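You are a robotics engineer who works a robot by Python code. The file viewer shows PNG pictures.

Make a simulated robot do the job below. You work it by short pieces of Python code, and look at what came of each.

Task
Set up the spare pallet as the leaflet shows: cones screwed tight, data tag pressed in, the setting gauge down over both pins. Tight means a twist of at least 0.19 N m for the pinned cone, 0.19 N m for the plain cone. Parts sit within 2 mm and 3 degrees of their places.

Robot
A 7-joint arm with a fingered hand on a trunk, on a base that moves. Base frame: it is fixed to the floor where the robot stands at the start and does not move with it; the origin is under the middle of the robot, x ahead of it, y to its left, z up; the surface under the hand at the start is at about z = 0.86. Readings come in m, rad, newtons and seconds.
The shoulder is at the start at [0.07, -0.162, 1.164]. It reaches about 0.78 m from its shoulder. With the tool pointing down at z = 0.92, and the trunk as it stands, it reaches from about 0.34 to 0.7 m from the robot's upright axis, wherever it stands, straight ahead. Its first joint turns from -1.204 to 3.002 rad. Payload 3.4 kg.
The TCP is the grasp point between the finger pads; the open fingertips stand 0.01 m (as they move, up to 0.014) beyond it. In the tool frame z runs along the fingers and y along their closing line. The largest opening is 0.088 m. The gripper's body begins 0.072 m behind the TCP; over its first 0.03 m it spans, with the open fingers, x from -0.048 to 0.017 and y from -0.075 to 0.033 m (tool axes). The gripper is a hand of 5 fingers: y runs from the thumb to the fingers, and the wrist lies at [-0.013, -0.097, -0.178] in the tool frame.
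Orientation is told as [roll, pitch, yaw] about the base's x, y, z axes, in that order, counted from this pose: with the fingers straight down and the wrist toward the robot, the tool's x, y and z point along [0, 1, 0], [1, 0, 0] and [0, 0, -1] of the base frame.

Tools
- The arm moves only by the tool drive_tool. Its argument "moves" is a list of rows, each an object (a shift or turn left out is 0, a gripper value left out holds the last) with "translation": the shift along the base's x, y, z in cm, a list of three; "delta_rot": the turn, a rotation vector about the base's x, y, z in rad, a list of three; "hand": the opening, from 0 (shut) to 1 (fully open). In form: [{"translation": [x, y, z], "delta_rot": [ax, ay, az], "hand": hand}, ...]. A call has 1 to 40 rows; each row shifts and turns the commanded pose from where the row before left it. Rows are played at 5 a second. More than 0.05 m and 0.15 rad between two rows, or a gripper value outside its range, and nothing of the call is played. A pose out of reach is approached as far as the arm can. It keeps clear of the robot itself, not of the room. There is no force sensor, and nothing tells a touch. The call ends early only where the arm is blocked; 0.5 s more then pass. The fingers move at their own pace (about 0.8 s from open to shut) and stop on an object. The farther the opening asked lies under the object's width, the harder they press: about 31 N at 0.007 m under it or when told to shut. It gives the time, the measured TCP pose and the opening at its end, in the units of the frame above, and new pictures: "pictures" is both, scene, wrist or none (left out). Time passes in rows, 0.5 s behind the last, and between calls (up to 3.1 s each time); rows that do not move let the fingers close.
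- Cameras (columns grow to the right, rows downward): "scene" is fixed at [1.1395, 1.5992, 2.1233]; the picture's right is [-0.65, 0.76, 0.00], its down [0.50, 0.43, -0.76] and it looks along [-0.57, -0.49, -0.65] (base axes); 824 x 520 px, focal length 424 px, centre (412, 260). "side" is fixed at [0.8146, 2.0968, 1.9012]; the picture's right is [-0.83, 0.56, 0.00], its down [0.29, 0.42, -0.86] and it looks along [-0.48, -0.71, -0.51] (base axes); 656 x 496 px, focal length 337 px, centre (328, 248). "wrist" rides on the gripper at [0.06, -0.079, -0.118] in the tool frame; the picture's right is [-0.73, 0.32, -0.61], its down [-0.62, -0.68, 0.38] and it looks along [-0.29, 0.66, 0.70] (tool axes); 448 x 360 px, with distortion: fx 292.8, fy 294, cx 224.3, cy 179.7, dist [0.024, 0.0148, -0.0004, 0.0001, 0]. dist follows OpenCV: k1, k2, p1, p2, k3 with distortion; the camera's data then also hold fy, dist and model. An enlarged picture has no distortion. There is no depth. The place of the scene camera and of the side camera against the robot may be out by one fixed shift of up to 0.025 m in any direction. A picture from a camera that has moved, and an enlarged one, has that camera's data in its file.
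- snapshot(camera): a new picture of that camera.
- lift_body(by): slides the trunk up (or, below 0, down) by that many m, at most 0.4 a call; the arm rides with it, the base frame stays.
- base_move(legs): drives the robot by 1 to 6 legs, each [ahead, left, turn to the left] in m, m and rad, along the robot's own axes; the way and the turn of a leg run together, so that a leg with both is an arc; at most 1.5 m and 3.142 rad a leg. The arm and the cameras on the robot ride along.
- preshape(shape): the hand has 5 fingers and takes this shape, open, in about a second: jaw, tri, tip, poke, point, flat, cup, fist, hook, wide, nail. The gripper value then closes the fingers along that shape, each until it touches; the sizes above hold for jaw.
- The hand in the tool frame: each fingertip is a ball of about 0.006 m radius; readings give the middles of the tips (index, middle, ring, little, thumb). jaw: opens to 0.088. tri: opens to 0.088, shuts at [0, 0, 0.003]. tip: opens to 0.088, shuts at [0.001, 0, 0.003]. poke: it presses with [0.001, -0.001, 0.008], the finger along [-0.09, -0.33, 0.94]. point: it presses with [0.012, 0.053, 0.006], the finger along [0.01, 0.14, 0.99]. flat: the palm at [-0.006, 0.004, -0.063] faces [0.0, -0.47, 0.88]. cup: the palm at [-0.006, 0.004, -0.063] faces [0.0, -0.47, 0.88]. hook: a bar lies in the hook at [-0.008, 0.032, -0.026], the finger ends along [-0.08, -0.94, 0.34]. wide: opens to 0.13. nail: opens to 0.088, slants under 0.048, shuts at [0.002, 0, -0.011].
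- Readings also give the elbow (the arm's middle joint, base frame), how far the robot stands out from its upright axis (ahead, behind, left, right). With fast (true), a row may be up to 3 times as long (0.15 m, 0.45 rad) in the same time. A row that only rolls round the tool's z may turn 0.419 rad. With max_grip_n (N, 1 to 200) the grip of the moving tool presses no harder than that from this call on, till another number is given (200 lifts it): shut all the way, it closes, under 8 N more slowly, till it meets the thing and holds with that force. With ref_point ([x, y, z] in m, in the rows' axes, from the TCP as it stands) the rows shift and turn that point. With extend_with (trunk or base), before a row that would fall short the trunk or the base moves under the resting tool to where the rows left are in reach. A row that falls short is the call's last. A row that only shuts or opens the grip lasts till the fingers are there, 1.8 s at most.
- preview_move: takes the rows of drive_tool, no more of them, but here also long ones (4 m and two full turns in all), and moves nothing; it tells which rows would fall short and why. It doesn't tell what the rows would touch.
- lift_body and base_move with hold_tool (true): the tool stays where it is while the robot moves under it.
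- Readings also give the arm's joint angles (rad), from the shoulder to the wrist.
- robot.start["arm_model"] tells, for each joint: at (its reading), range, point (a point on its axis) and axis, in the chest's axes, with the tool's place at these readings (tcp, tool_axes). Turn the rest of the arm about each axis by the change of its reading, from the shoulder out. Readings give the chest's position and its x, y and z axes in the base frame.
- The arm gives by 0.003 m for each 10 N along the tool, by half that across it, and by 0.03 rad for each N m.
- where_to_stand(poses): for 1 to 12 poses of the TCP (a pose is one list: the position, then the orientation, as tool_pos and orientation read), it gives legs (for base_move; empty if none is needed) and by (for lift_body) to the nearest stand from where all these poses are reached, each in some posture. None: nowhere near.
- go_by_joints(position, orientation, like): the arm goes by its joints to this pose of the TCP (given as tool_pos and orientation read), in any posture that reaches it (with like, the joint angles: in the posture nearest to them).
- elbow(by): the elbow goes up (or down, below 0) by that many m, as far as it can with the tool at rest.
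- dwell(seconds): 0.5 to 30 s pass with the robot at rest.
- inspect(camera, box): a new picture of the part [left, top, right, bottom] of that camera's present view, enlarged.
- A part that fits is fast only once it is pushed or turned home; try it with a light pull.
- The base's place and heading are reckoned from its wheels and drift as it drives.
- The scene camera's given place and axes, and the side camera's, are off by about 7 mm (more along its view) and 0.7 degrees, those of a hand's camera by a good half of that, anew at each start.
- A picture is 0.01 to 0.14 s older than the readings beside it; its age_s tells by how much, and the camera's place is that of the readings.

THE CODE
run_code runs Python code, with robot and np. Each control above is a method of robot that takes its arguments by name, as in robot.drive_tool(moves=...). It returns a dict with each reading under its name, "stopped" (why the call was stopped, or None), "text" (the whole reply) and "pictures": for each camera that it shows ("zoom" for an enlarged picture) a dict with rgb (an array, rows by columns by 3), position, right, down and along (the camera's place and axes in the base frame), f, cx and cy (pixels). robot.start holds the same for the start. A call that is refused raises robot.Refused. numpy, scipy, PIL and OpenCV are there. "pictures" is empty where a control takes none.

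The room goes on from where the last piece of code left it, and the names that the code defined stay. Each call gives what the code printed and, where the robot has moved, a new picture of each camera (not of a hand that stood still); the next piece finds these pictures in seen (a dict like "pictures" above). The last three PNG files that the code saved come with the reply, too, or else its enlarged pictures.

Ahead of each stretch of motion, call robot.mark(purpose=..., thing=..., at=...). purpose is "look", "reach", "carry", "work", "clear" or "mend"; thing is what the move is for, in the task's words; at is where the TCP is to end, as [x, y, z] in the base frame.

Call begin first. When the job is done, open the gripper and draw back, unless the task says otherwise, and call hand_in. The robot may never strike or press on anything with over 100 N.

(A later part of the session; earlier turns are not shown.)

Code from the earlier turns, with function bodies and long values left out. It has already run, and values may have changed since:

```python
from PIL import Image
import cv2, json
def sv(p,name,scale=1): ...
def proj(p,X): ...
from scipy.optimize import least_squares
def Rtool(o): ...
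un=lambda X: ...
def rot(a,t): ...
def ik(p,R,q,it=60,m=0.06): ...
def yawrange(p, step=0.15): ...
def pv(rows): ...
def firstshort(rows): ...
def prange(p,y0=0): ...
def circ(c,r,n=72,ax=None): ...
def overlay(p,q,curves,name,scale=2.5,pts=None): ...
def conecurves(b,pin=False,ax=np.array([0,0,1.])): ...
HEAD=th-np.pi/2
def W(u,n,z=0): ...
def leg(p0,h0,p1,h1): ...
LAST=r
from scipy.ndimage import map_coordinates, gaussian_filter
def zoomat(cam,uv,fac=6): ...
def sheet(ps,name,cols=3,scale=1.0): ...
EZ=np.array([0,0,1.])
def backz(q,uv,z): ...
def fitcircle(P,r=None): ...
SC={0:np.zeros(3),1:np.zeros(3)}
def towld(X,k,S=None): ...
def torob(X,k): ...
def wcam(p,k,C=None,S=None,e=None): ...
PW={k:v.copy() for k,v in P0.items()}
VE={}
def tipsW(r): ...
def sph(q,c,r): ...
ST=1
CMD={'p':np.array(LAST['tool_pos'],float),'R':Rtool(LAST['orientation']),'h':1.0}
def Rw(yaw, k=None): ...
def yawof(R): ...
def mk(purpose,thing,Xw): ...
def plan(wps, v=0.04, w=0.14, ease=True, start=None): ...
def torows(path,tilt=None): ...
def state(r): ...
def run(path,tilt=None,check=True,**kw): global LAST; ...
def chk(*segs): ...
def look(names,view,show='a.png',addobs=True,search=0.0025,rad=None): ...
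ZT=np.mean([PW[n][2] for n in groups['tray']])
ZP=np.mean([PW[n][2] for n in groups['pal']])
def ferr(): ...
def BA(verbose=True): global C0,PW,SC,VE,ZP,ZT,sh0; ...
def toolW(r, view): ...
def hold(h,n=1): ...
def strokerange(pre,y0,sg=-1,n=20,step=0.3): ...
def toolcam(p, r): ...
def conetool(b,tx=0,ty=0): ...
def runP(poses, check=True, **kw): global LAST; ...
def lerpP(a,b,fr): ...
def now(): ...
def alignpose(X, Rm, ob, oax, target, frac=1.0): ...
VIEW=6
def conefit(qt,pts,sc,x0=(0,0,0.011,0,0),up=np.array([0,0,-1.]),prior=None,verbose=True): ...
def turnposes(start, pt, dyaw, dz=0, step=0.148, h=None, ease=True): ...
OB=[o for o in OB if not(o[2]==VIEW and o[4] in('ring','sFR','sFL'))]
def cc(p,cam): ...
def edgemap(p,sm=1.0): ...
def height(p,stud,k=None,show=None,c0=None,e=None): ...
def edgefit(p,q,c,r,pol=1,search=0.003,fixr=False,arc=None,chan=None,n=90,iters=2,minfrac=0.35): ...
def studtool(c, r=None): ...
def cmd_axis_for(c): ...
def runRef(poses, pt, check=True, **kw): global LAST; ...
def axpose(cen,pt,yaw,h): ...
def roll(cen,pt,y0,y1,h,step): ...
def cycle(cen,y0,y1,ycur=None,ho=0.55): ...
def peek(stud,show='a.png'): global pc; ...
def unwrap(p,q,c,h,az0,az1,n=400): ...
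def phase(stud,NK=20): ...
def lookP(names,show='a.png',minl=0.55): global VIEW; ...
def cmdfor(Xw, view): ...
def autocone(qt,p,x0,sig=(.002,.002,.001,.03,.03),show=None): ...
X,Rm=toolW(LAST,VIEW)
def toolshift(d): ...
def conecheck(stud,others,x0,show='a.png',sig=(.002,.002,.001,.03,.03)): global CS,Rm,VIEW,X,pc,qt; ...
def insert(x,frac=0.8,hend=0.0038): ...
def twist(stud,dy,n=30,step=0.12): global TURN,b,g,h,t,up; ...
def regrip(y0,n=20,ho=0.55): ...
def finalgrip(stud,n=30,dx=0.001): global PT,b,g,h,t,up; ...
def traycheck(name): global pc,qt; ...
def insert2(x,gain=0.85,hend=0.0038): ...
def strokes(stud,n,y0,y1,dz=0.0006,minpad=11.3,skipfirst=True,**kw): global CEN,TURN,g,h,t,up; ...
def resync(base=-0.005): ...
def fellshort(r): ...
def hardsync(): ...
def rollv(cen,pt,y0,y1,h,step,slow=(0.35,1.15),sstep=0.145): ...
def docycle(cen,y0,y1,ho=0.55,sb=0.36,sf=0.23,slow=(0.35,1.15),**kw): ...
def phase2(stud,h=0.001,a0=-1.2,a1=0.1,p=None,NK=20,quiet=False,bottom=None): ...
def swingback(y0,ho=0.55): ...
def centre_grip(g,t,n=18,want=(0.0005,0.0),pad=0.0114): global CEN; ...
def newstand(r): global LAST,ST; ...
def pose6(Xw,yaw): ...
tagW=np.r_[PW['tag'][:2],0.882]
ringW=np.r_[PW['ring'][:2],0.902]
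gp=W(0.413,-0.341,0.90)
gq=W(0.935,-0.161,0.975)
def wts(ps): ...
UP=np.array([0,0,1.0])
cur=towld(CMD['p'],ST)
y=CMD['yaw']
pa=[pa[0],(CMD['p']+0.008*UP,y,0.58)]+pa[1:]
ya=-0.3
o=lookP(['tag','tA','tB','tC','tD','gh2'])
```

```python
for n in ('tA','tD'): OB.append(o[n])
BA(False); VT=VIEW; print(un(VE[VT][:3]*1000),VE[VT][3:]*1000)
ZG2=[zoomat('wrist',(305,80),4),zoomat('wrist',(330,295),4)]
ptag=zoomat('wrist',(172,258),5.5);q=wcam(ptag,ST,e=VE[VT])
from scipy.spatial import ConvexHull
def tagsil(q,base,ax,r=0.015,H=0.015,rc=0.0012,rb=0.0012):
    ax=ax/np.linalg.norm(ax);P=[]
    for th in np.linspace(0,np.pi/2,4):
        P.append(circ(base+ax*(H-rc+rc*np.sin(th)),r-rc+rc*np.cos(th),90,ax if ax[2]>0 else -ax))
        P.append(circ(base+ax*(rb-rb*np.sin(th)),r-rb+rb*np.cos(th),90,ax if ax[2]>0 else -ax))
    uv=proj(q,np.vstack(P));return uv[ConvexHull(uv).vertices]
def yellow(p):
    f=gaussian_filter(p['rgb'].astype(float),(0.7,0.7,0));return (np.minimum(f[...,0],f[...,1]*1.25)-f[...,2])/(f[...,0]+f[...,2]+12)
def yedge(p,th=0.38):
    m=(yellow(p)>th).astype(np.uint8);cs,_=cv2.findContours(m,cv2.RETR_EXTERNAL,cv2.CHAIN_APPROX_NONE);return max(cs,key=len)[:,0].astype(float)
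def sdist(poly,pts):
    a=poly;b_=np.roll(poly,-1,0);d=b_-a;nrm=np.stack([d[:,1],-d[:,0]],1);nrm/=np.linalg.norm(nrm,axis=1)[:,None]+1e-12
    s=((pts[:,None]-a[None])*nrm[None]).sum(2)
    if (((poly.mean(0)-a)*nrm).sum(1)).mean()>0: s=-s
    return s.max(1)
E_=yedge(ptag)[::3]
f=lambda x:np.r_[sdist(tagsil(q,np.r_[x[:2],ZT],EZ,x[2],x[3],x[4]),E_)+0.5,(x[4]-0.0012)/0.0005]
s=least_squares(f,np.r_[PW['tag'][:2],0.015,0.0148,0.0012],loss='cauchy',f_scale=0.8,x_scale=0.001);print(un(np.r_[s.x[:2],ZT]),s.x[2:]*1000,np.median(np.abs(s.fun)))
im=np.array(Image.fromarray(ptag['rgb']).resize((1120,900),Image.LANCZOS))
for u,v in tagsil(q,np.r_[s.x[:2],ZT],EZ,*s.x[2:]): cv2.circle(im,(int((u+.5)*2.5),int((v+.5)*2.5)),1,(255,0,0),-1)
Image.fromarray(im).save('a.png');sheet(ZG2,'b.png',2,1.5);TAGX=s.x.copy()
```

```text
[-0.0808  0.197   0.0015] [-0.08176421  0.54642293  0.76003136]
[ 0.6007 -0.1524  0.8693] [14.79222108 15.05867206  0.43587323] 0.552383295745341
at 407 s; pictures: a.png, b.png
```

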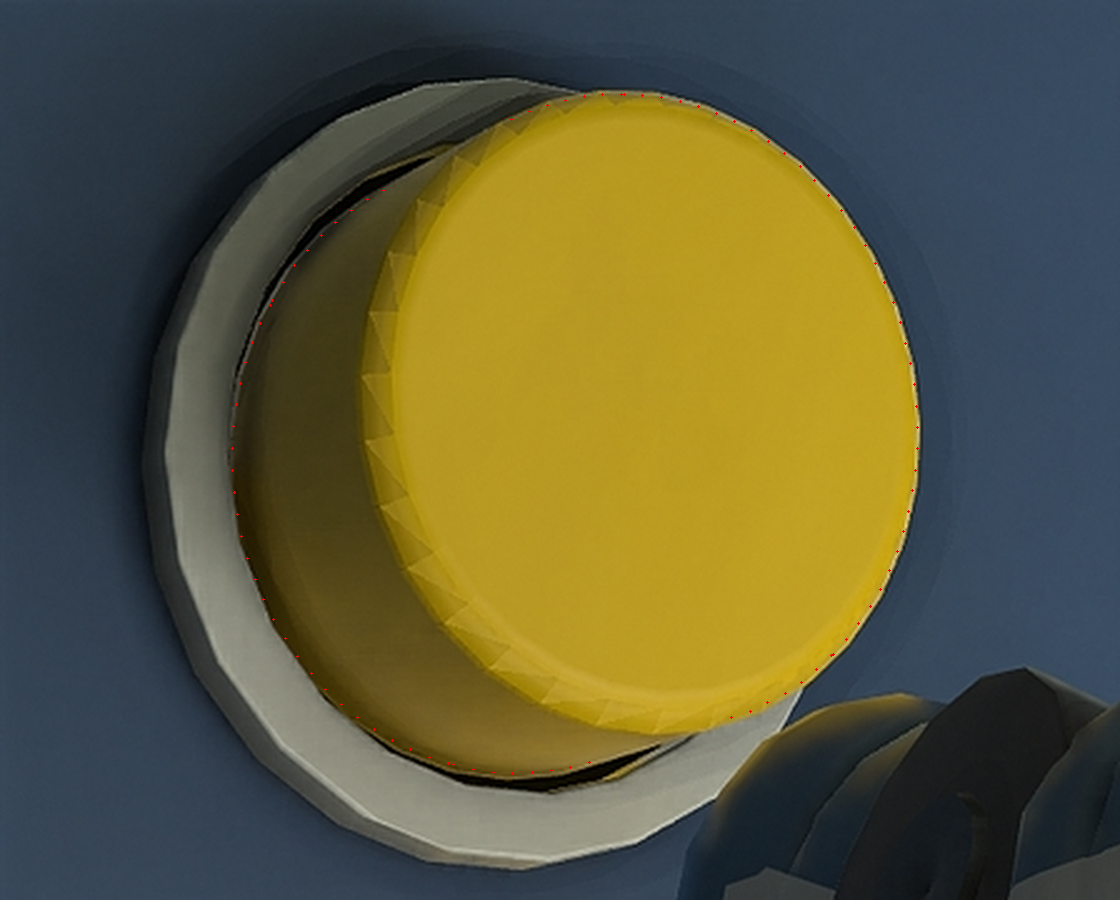

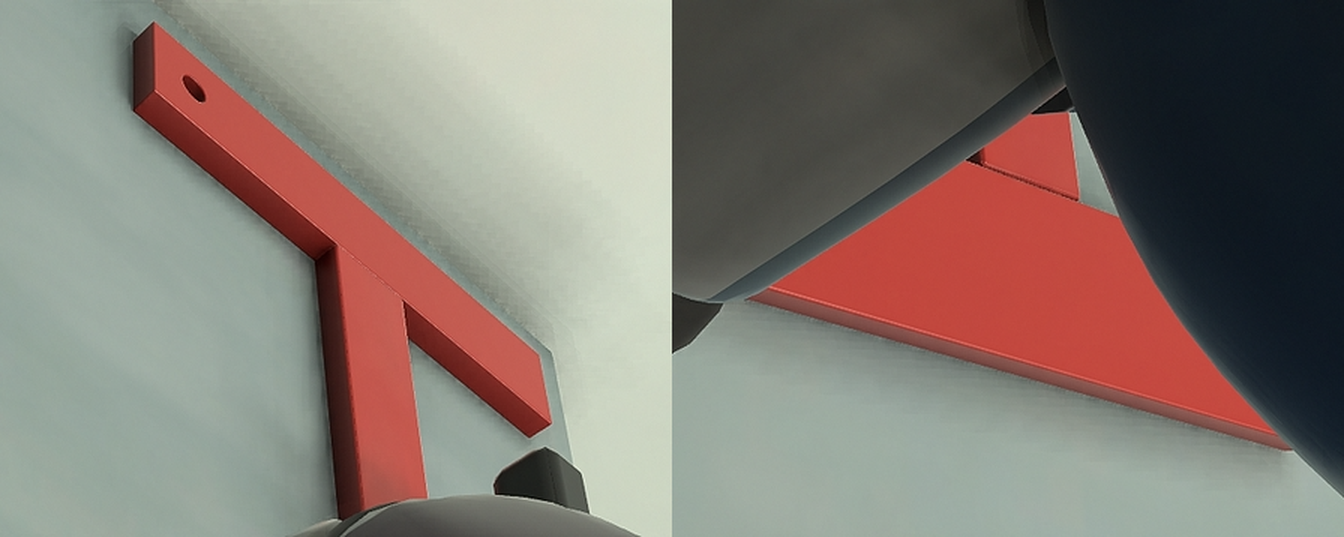

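```python
Xt,Rt_=toolW(LAST,VT)
goal=np.r_[TAGX[:2],ZT+0.0135]-Rt_@np.array([-0.0003,-0.0007,0])
tg=cmdfor(goal,VT);print(un(goal),un(tg))
run(plan([(tg+0.02*UP,ya,0.55),(tg,ya,0.52)],v=0.018))
def tagfit(base0,ax0,uv=(222,238),fac=3.6,H=None,show='a.png',sig=(.003,.003,.001,.03,.03),excl=None):
    # tag in the tool frame
    global ptag
    ptag=zoomat('wrist',uv,fac);qt=toolcam(ptag,LAST);E_=yedge(ptag)[::3]
    x0=np.r_[base0,ax0];H=H or HT
    mod=lambda x:tagsil(qt,x[:3]+np.r_[x[3:],-1]*0,np.r_[x[3:],-1],0.0148,H,0.0006)
    f=lambda x:np.r_[sdist(mod(x),E_)+0.5,(x-x0)/np.array(sig)]
    x=x0
    for fs in (6,2,0.8): s=least_squares(f,x,loss='cauchy',f_scale=fs,x_scale=np.array([.001,.001,.001,.03,.03]));x=s.x
    if show:
        im=np.array(Image.fromarray(ptag['rgb']).resize((1120,900),Image.LANCZOS))
        for u,v in mod(x): cv2.circle(im,(int((u+.5)*2.5),int((v+.5)*2.5)),1,(255,0,0),-1)
        Image.fromarray(im).save(show)
    print('tag base in tool',(x[:3]*1000).round(2),'tilt',x[3:].round(3),'inl',np.mean(np.abs(s.fun[:-5])<1.2).round(2));return x
HT=0.015
xt=tagfit([0,0,0.0135],[0,0],sig=(.003,.003,.001,.005,.005))
```

```text
[ 0.6008 -0.1531  0.8828] [ 0.6022 -0.1534  0.8825]
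t 408.6 tcp [ 0.6007 -0.1523  0.8819] yaw -0.3017 err mm [-1.5  1.1 -0.6] rot err [-0.004  -0.0005 -0.0017] gap 0.0456 stopped None
  ! joints allow a turn about the tool's z of [2.269, 0.0]
tag base in tool [-1.09 -0.35 13.84] tilt [-0.002  0.044] inl 0.73
at 409 s; pictures: scene, wrist, side, a.png
```

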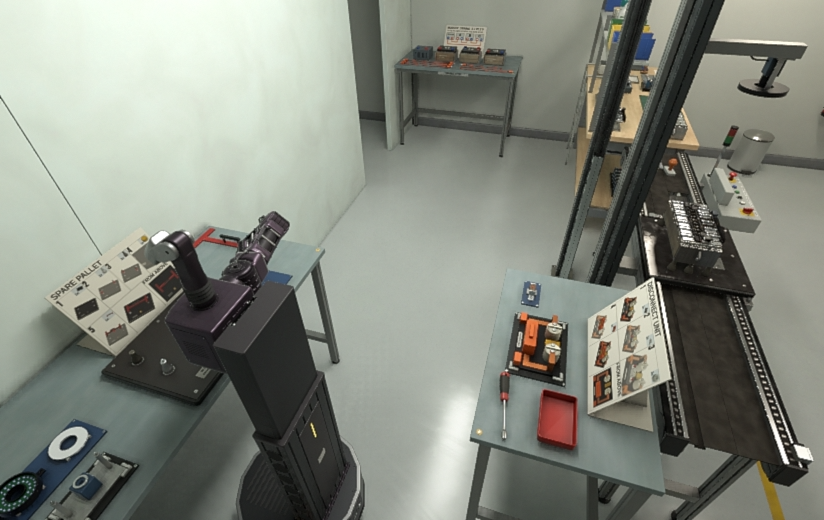

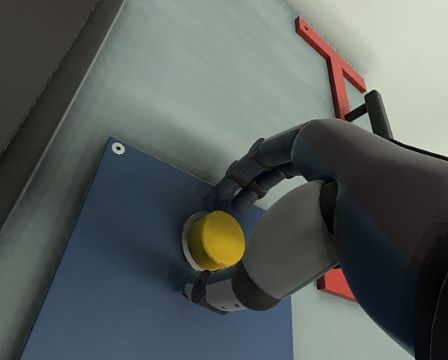

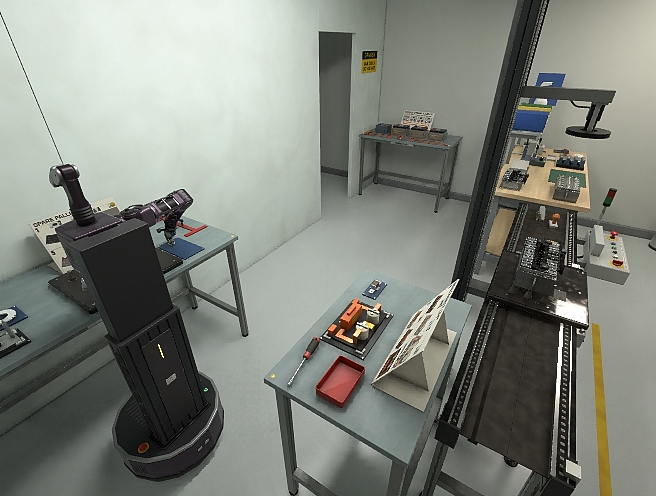

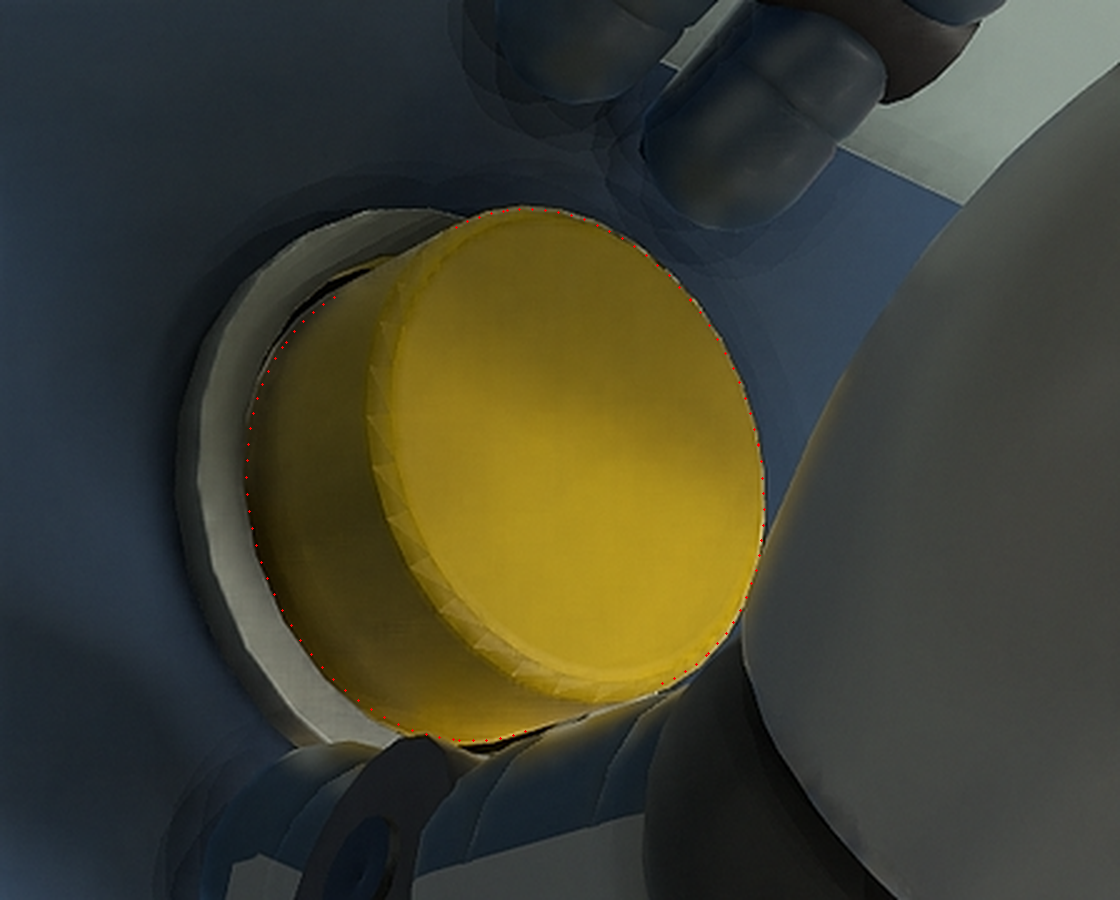

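```python
ZG3=[zoomat('wrist',(345,75),3.0)]
VIEW+=1;VG3=VIEW;o3=look(['tA'],VG3,show=None)
p0=CMD['p']+toolshift([-0.0007,0.0003])
run([(p0,ya,0.0)],max_grip_n=9)
print(LAST['fingertips'])
mk('carry','data tag',ringW)
run([(p0+UP*d,ya,0.0) for d in (0.003,0.009,0.018,0.03,0.04)])
xt=tagfit([0,0,0.0135],[0,0])
```

```text
tA d mm [-0.5  1.4] r 0.0034 inl 1.0
t 410.9 tcp [ 0.6002 -0.1526  0.8819] yaw -0.3017 err mm [-1.2  0.9 -0.6] rot err [-0.004  -0.0005 -0.0017] gap 0.0223 stopped None
  ! joints allow a turn about the tool's z of [2.269, 0.0]
[[0.0071, 0.0141, 0.0029], [-0.0065, 0.0162, 0.0041], [-0.0212, -0.0059, -0.0517], [-0.03, -0.0072, -0.0574], [-0.0003, -0.021, 0.0032]]
t 412.5 tcp [ 0.6022 -0.1531  0.9233] yaw -0.3017 err mm [0.8 0.4 0.8] rot err [-0.003  -0.0004 -0.0017] gap 0.0208 stopped None
  ! joints allow a turn about the tool's z of [2.094, 0.0]
tag base in tool [-1.92  1.16 15.85] tilt [-0.    -0.011] inl 0.56
at 412 s; pictures: scene, wrist, side, a.png
```

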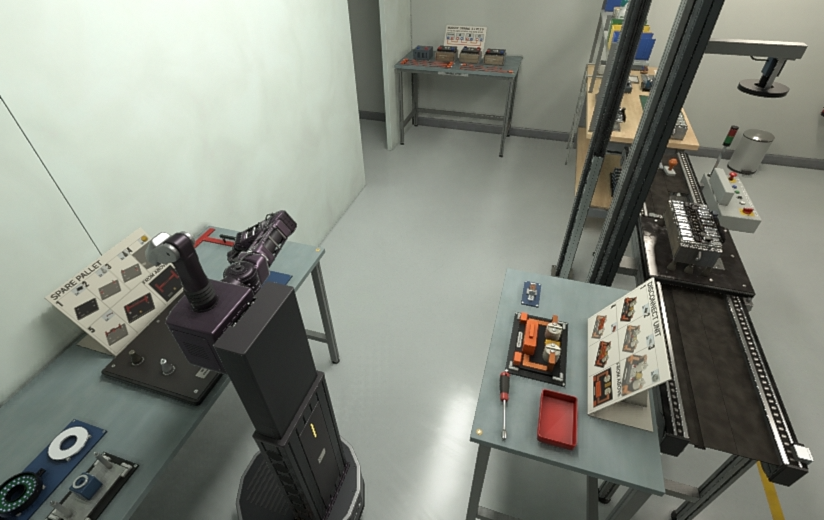

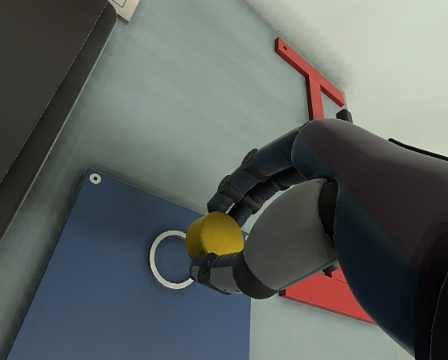

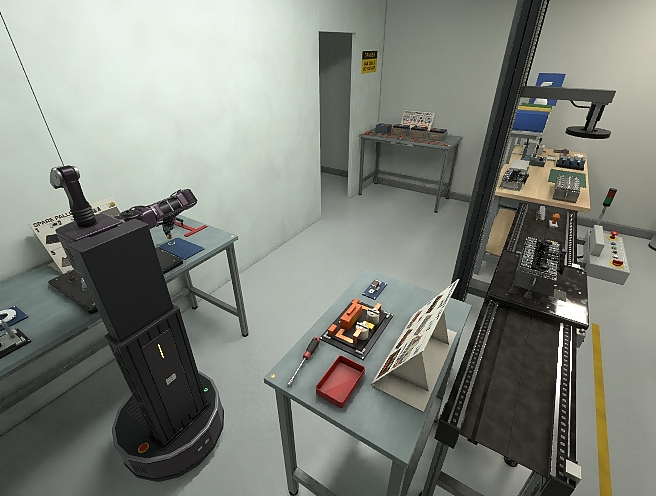

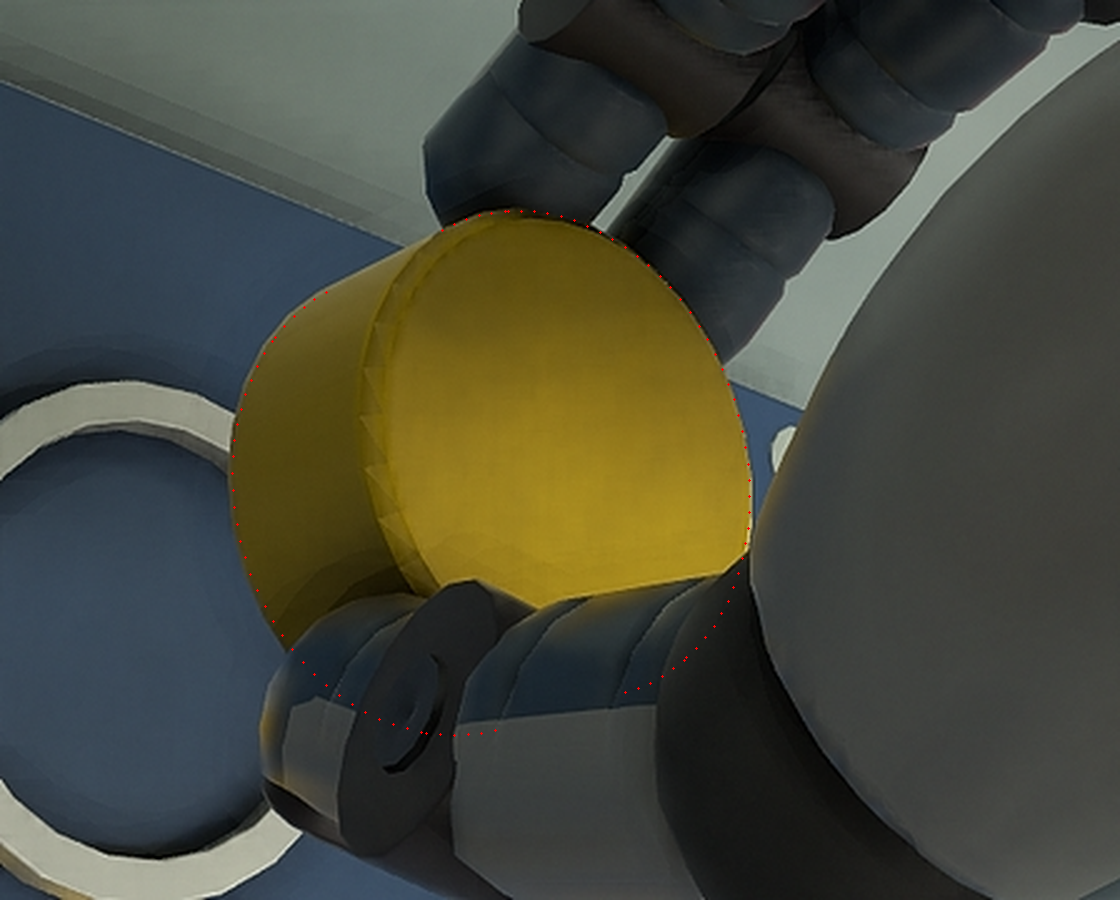

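```python
ptag0=ptag
yb=1.55
cur=towld(CMD['p'],ST)
wps=[(cur+0.045*UP+W(0.012,0.006,0)-W(0,0,0),ya+0.12,0),(W(0.70,-0.10,0.985),0.25,0),(W(0.82,-0.04,0.985),0.95,0),(W(0.915,0.003,0.962),1.48,0),(np.r_[PW['ring'][:2],0.937],yb,0)]
pa=plan(wps,v=0.04);print(len(pa),pv(torows(pa)[0])['text'][:600])
run(pa);print(LAST['joint angles'],un(towld(np.array(LAST['elbow']),ST)),LAST['chest position'])
pr=zoomat('wrist',(195,245),3.0);sv(pr,'a.png',2.5)
```

```text
16 every row is in reach
fingertips at the last pose, as now bent (base frame): [[0.858, 0.399, 0.934], [0.864, 0.386, 0.933], [0.851, 0.366, 0.992], [0.854, 0.356, 0.996], [0.828, 0.379, 0.934]]
t 416.2 tcp [0.9348 0.008  0.9369] yaw 1.5443 err mm [ 0.9  0.5 -0.1] rot err [ 0.0001 -0.0054 -0.0057] gap 0.0223 stopped None
  ! joints allow a turn about the tool's z of [0.349, -3.142]
[1.48, 1.381, -2.14, 2.297, 1.635, -0.593, -0.887] [0.6575 0.1352 1.243 ] [0.8926, 0.7144, 1.2655]
at 416 s; pictures: scene, wrist, side, a.png
```

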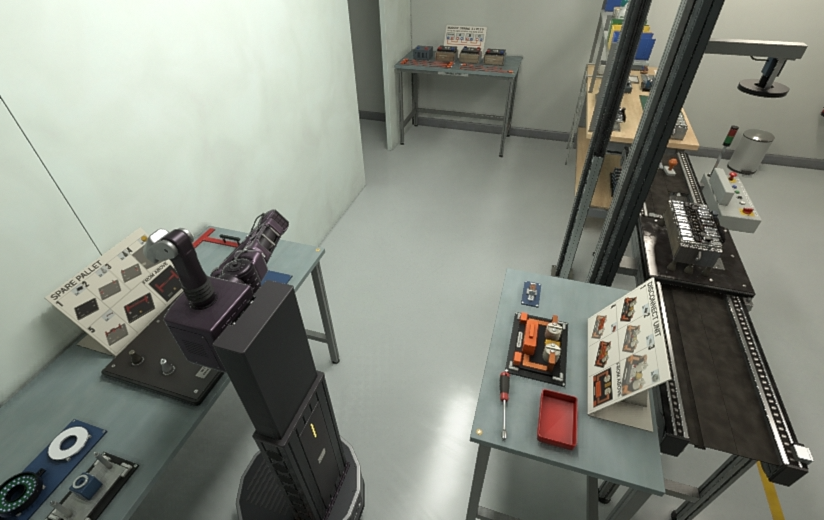

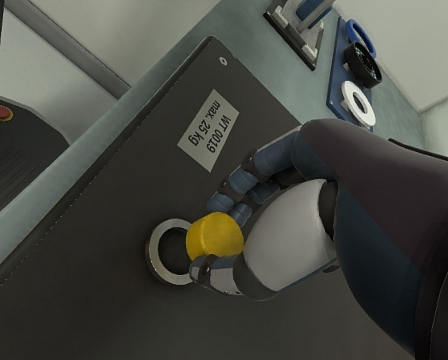

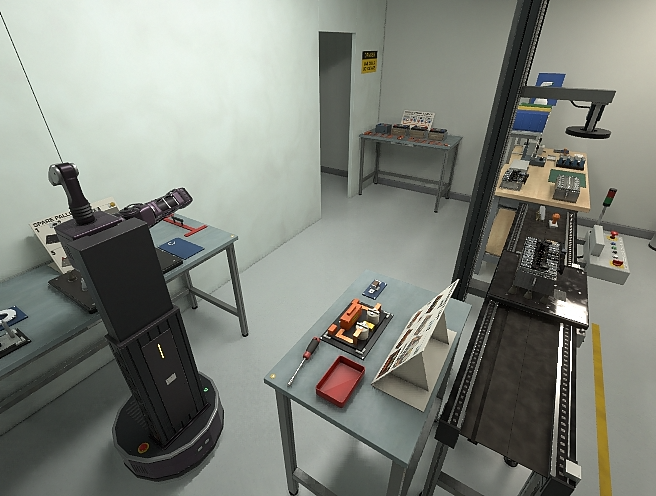

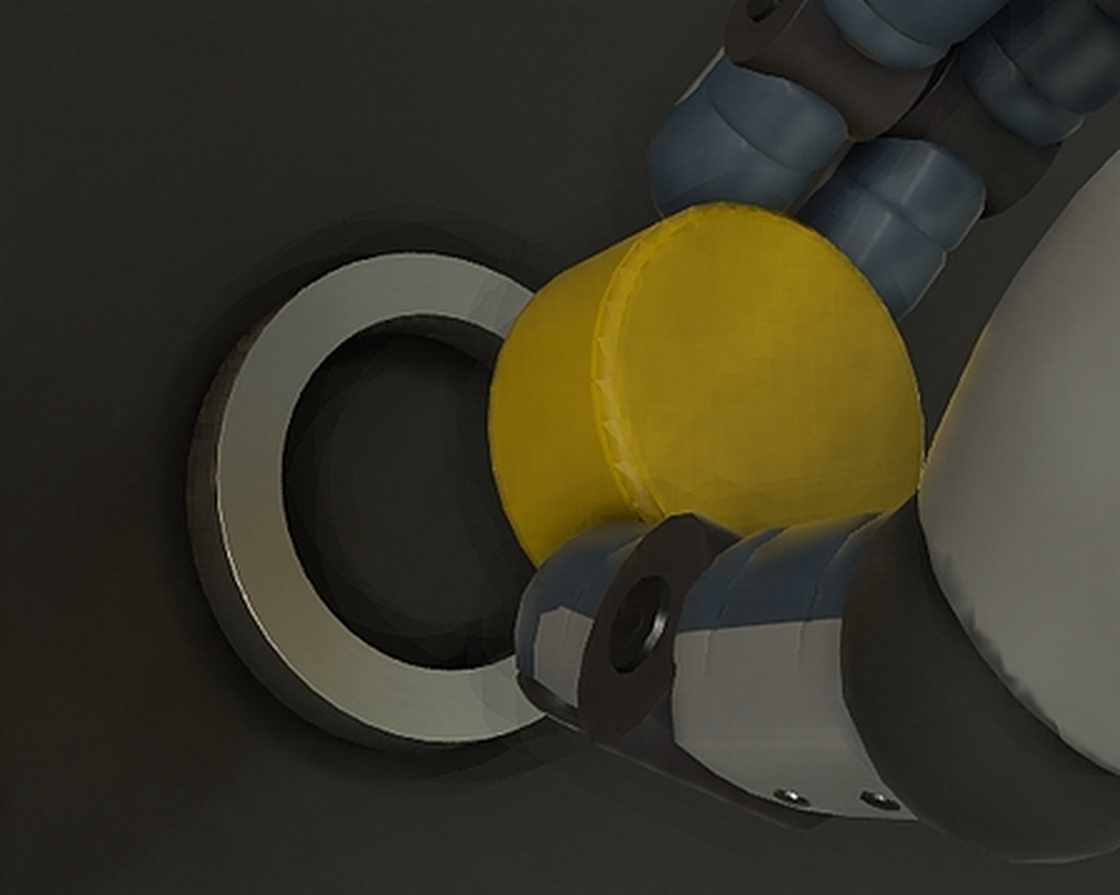

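```python
o=lookP(['c3'],show=None);VR=VIEW
pr=zoomat('wrist',(178,252),5.5);q=wcam(pr,ST)
c=PW['ring'].copy();d=q['position']-c;az=np.arctan2(d[1],d[0])
def fitring(pr,q,c,z,arcs=(-1.6,1.3)):
    c=np.r_[c[:2],z]
    fo=edgefit(pr,q,c,0.021,pol=1,search=0.003,arc=(az+arcs[0],az+arcs[1]),iters=3)
    fi=edgefit(pr,q,fo['c'],0.0153,pol=-1,search=0.002,arc=(az+arcs[0],az+arcs[1]),iters=3)
    return fo,fi
for z in (ZP+0.004,ZP+0.005,ZP+0.006):
    fo,fi=fitring(pr,q,c,z,(-1.9,1.5));print(round(z-ZP,4),un(fo['c']),fo['r'],fo['inl'],un(fi['c']),fi['r'],fi['inl'])
overlay(pr,q,[circ(fo['c'],fo['r']),circ(fi['c'],fi['r']),circ(fo['c']-0.006*UP,fo['r'])],'a.png')
xt=tagfit([-0.001,0,0.0145],[0,0],show='b.png')
```

```text
c3 d mm [-1.3  0.2] r 0.0051 inl 1.0
0.004 [0.9357 0.008  0.893 ] 0.021002930279631835 0.7111111111111111 [0.9356 0.008  0.893 ] 0.015296418136391966 1.0
0.005 [0.9352 0.0084 0.894 ] 0.020876471136982124 0.7111111111111111 [0.9351 0.0084 0.894 ] 0.01520421815515804 1.0
0.006 [0.9347 0.0088 0.895 ] 0.02074922714062953 0.7111111111111111 [0.9346 0.0088 0.895 ] 0.015112019401028565 1.0
tag base in tool [-2.53 -1.49 14.35] tilt [ 0.013 -0.04 ] inl 0.68
at 416 s; pictures: a.png, b.png
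```

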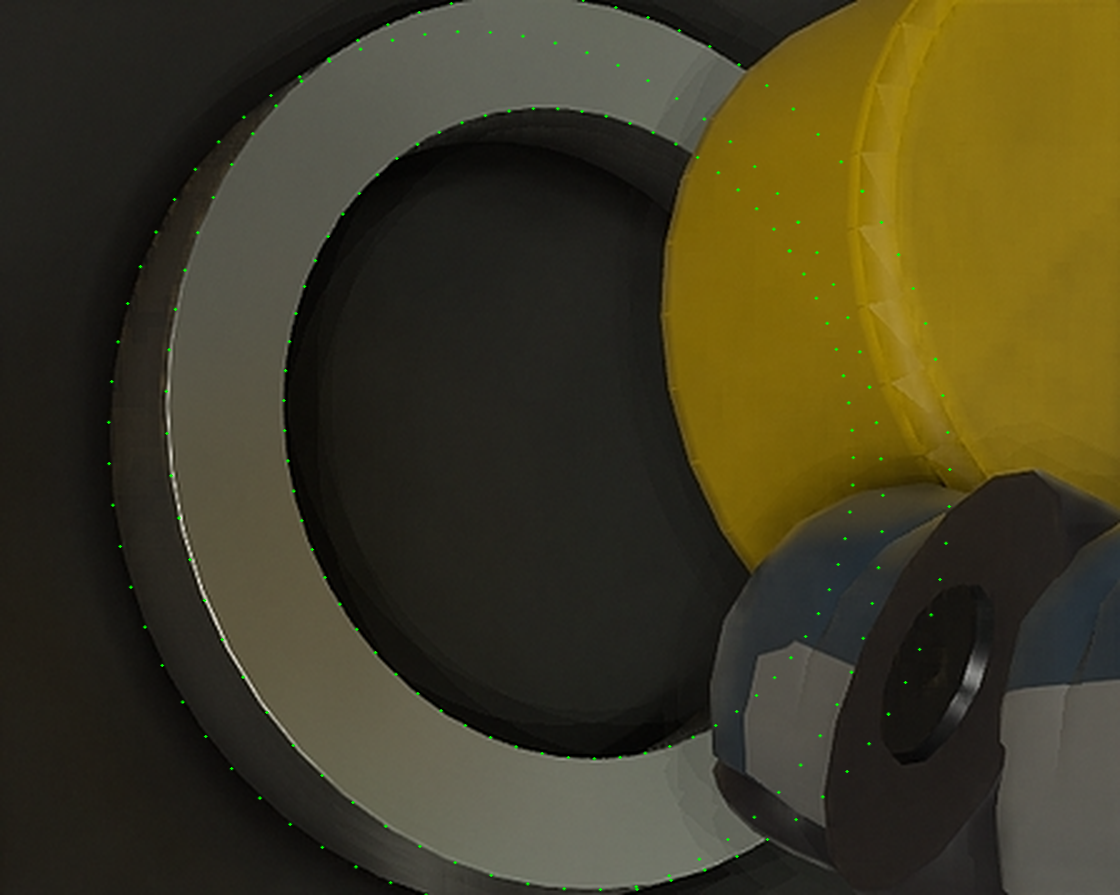

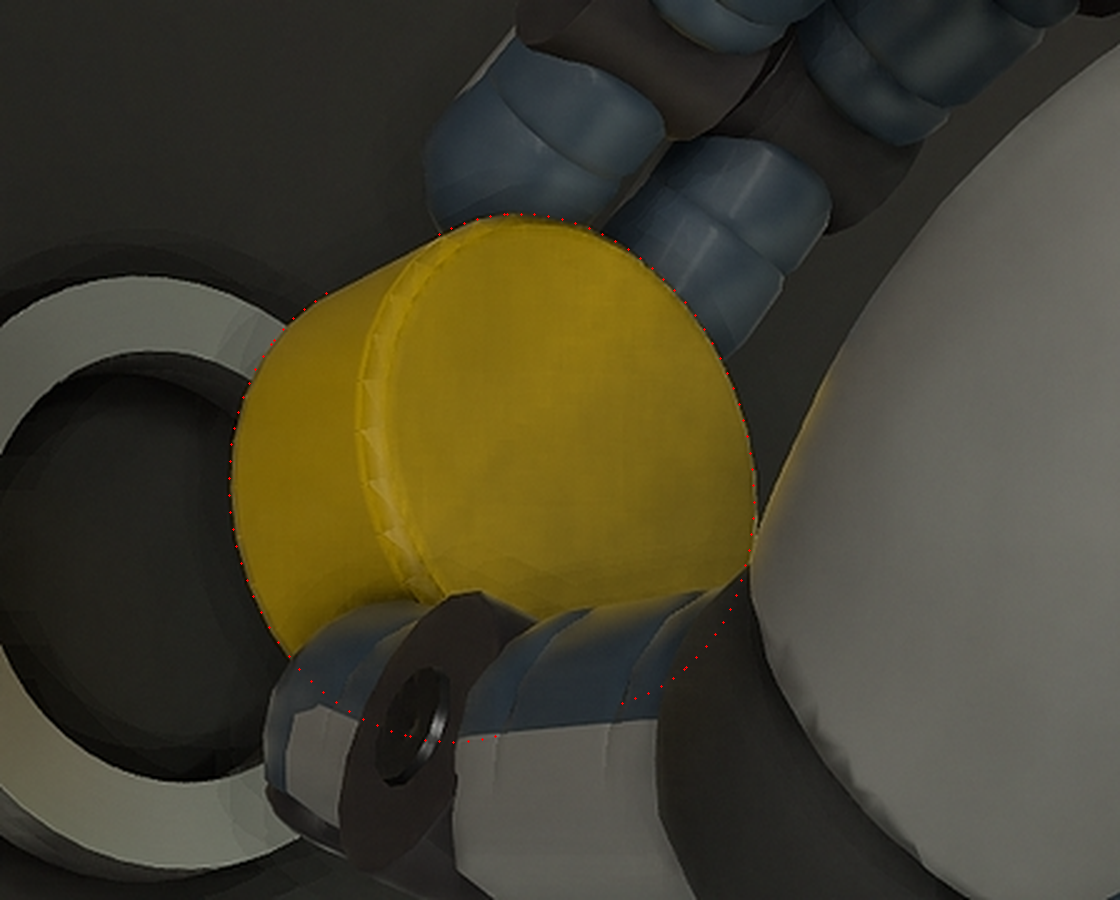

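```python
pz=zoomat('wrist',(216,235),6.0)
im=pz['rgb'].astype(float);g_=im[...,0]+im[...,1]
hp=g_-gaussian_filter(g_,5);out=np.clip(128+hp*7,0,255).astype(np.uint8)
Image.fromarray(np.hstack([pz['rgb'],np.stack([out]*3,-1)])).resize((int(448*2*2),int(360*2)),Image.LANCZOS).save('a.png');print(pz['rgb'].shape,pz['f'])
```

```text
(358, 448, 3) 1760.0
at 416 s; pictures: a.png
```

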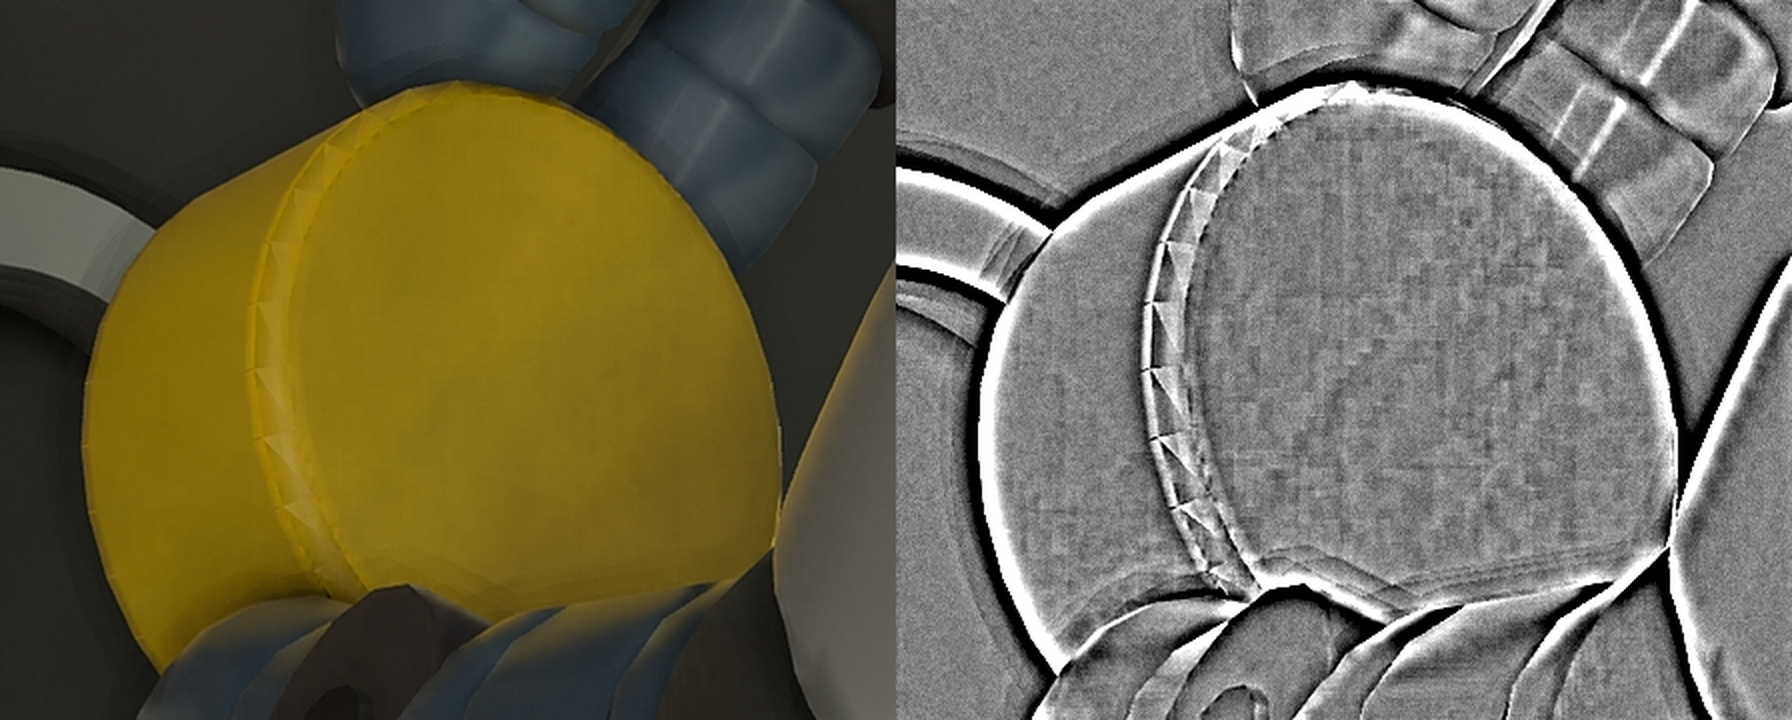

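```python
def subedge(p,step=3):
    E=yedge(p,0.33);f=gaussian_filter(p['rgb'].astype(float),(0.6,0.6,0));Y=(f[...,0]+f[...,1])/2-f[...,2]
    T=np.roll(E,-4,0)-np.roll(E,4,0);N=np.stack([T[:,1],-T[:,0]],1);N/=np.linalg.norm(N,axis=1)[:,None]+1e-9
    if ((E-E.mean(0))*N).sum()<0:N=-N
    out=[];s=np.linspace(-4,4,41)
    for e,n in zip(E[::step],N[::step]):
        P=e+np.outer(s,n);v=map_coordinates(Y,[P[:,1],P[:,0]],order=1,mode='nearest');mid=(v[:6].mean()+v[-6:].mean())/2
        k=np.where((v[:-1]>=mid)&(v[1:]<mid))[0]
        if len(k)==1: k=k[0];out.append(e+n*(s[k]+(v[k]-mid)/(v[k]-v[k+1])*(s[1]-s[0])))
    return np.array(out)
def tagmodel(q,x,R,H,c,cb=None):
    ax=np.r_[x[3:5],-1];ax/=np.linalg.norm(ax);cb=c if cb is None else cb
    C=[circ(x[:3]+ax*h_,r_,96,-ax) for r_,h_ in ((R-cb,0),(R,cb),(R,H-c),(R-c,H))]
    uv=proj(q,np.vstack(C));return uv[ConvexHull(uv).vertices],proj(q,C[2]),proj(q,C[3])
qt=toolcam(pz,LAST);E_=subedge(pz)
keep=~((E_[:,1]>272)&(E_[:,0]>84));E_=E_[keep]
# near rim: dark-to-bright step left of the chamfer band
g_=gaussian_filter(pz['rgb'].astype(float)[...,:2].sum(2),0.8);RIM=[]
for v_ in range(85,275,6):
    u0=np.interp(v_,np.array([147,190,243,303,370,438,506,568])/2,np.array([322,289,264,250,248,256,275,307])/2)
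    us=np.arange(u0-4,u0+4,0.1);d_=np.gradient(map_coordinates(g_,[us*0+v_,us],order=3));RIM.append([us[np.argmax(d_)],v_])
RIM=np.array(RIM)
def hullof(uv): return uv[ConvexHull(uv).vertices]
for R_ in (0.0148,0.01495):
  for Hfix in (None,0.014,0.015,0.016):
    def f(x):
        sil,rim,_=tagmodel(qt,x,R_,x[5],x[6])
        return np.r_[sdist(sil,E_)/0.3,sdist(hullof(rim),RIM)/0.3,(x[5]-(Hfix or 0.015))/(0.00002 if Hfix else 0.002),(x[6]-0.0013)/0.0005]
    s=least_squares(f,np.r_[-0.002,-0.001,0.0145,0,0,0.015,0.0013],loss='soft_l1',x_scale=[.001,.001,.001,.03,.03,.001,.001])
    print(R_,Hfix,(s.x[:3]*1000).round(2),s.x[3:5].round(3),(s.x[5:]*1000).round(2),round(s.cost,1),len(s.fun))
    if Hfix is None: xb=s.x.copy();Rb=R_
im=np.array(Image.fromarray(pz['rgb']).resize((1120,895),Image.LANCZOS))
for P,col in zip(tagmodel(qt,xb,Rb,xb[5],xb[6]),((255,0,0),(0,0,255),(0,255,0))):
    for u,v in P: cv2.circle(im,(int((u+.5)*2.5),int((v+.5)*2.5)),1,col,-1)
Image.fromarray(im).save('a.png')
```

```text
0.0148 None [-2.14 -2.51 13.34] [-0.004 -0.01 ] [15.84  1.2 ] 182.1 259
0.0148 0.014 [-2.14 -2.52 12.41] [-0.004 -0.01 ] [14.    0.28] 183.2 259
0.0148 0.015 [-2.14 -2.52 12.91] [-0.004 -0.01 ] [15.    0.78] 182.4 259
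0.0148 0.016 [-2.14 -2.51 13.42] [-0.004 -0.01 ] [16.    1.28] 182.0 259
0.01495 None [-2.77 -1.68 14.69] [-0.004 -0.01 ] [15.96  1.19] 182.1 259
0.01495 0.014 [-2.78 -1.69 13.71] [-0.004 -0.01 ] [14.    0.21] 183.4 259
0.01495 0.015 [-2.78 -1.69 14.21] [-0.004 -0.01 ] [15.    0.71] 182.5 259
0.01495 0.016 [-2.77 -1.68 14.72] [-0.004 -0.01 ] [16.    1.21] 182.0 259
at 416 s; pictures: a.png
```

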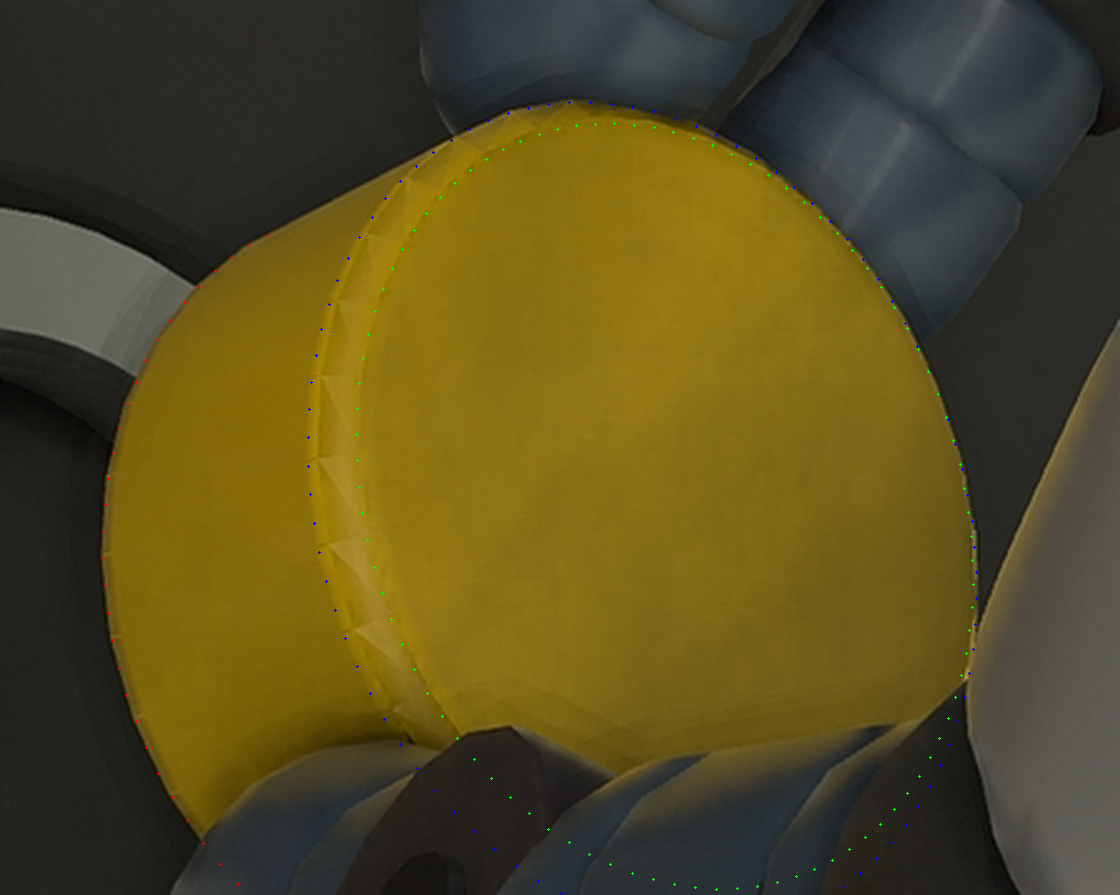

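```python
def tagfit2(x0,show=None,R_=0.01495,H=0.016,c=0.00125,uv=(216,235)):
    global pz
    pz=zoomat('wrist',uv,6.0);qt=toolcam(pz,LAST);E_=subedge(pz);x=np.array(x0,float);g_=gaussian_filter(pz['rgb'].astype(float)[...,:2].sum(2),0.8)
    for it,fs in enumerate((5,1.5,0.4)):
        sil,rim,_=tagmodel(qt,x,R_,H,c);RIM=[]
        if it:
            cen=rim.mean(0)
            for pt_ in rim:
                n=(pt_-cen)/np.linalg.norm(pt_-cen)
                if n[0]<-0.8:
                    ss=np.arange(-4,4,0.1);P=pt_+np.outer(ss,n);d_=-np.gradient(map_coordinates(g_,[P[:,1],P[:,0]],order=3,mode='nearest'));RIM.append(P[np.argmax(d_)])
        def f(x):
            sil,rim,_=tagmodel(qt,x,R_,H,c)
            return np.r_[sdist(sil,E_),sdist(hullof(rim),np.array(RIM)) if len(RIM) else [],(x-x0)/np.array([.004,.004,.002,.04,.04])]
        s=least_squares(f,x,loss='cauchy',f_scale=fs,x_scale=[.001,.001,.001,.03,.03]);x=s.x
    if show:
        im=np.array(Image.fromarray(pz['rgb']).resize((1120,895),Image.LANCZOS))
        for P,col in zip(tagmodel(qt,x,R_,H,c),((255,0,0),(0,0,255),(0,255,0))):
            for u,v in P: cv2.circle(im,(int((u+.5)*2.5),int((v+.5)*2.5)),1,col,-1)
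        Image.fromarray(im).save(show)
    print('tag base in tool',(x[:3]*1000).round(2),'tilt',x[3:].round(3),'inl',np.mean(np.abs(s.fun)<0.6).round(2));return x
def ringcheck(xt,c0,show='a.png',uv=(205,240),arcs=(-1.7,0.9)):
    global X,Rm,CR,pr
    pr=zoomat('wrist',uv,4.0);q=wcam(pr,ST);d=q['position']-c0;az=np.arctan2(d[1],d[0]);c=c0.copy()
    f=edgefit(pr,q,c,0.021,pol=1,search=0.003,fixr=True,arc=(az+arcs[0],az+arcs[1]),iters=3,minfrac=0.2)
    ff=edgefit(pr,q,f['c'],0.021,pol=1,search=0.0008,arc=(az+arcs[0],az+arcs[1]),iters=1,minfrac=0.2)
    CR=f['c'];X=towld(np.array(LAST['tool_pos']),ST);Rm=rot(EZ,SC[ST][2])@Rtool(LAST['orientation'])
    print('ring',un(CR),'inl',round(f['inl'],2),'free r',round(ff['r'],5),'| tag base - ring top',un(1000*(X+Rm@xt[:3]-CR)).round(1),'axis',un(Rm@np.r_[xt[3:5],-1]).round(3))
    if show: overlay(pr,q,[circ(CR,0.021),circ(CR,0.0153)],show)
xt=np.array([-0.00277,-0.00168,0.0147,-0.004,-0.01])
CR=W(0.9356,0.008,0.893);X=towld(np.array(LAST['tool_pos']),ST);Rm=rot(EZ,SC[ST][2])@Rtool(LAST['orientation'])
print(un(Rm@np.r_[xt[3:5],-1]))
t1=alignpose(X,Rm,xt[:3],np.r_[xt[3:5],-1],CR+0.004*UP,0.7)
runP(lerpP(now(),t1,[0.35,0.7,0.92,1.0]))
xt=tagfit2(xt,'b.png');ringcheck(xt,CR)
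```

```text
[-0.015  -0.0016  0.9999]
t 417.3 tcp [0.9369 0.0097 0.9116] yaw 1.5443 err mm [ 0.4 -0.5 -0.2] rot err [ 0.0017 -0.0107 -0.0057] gap 0.0222 stopped None
  ! joints allow a turn about the tool's z of [0.175, -3.142]
  tips [[7.1, 14.1, 2.9], [-6.8, 15.7, 2.7], [0.5, -20.2, 2.7]] q [1.429, 1.335, -2.166, 2.267, 1.569, -0.529, -0.859]
tag base in tool [-0.62 -0.57 14.47] tilt [ 0.014 -0.03 ] inl 0.52
ring [0.9356 0.0103 0.893 ] inl 0.92 free r 0.0211 | tag base - ring top [ 0.7 -1.2  4.1] axis [-0.03   0.019  1.   ]
at 417 s; pictures: scene, wrist, side, b.png, a.png
```

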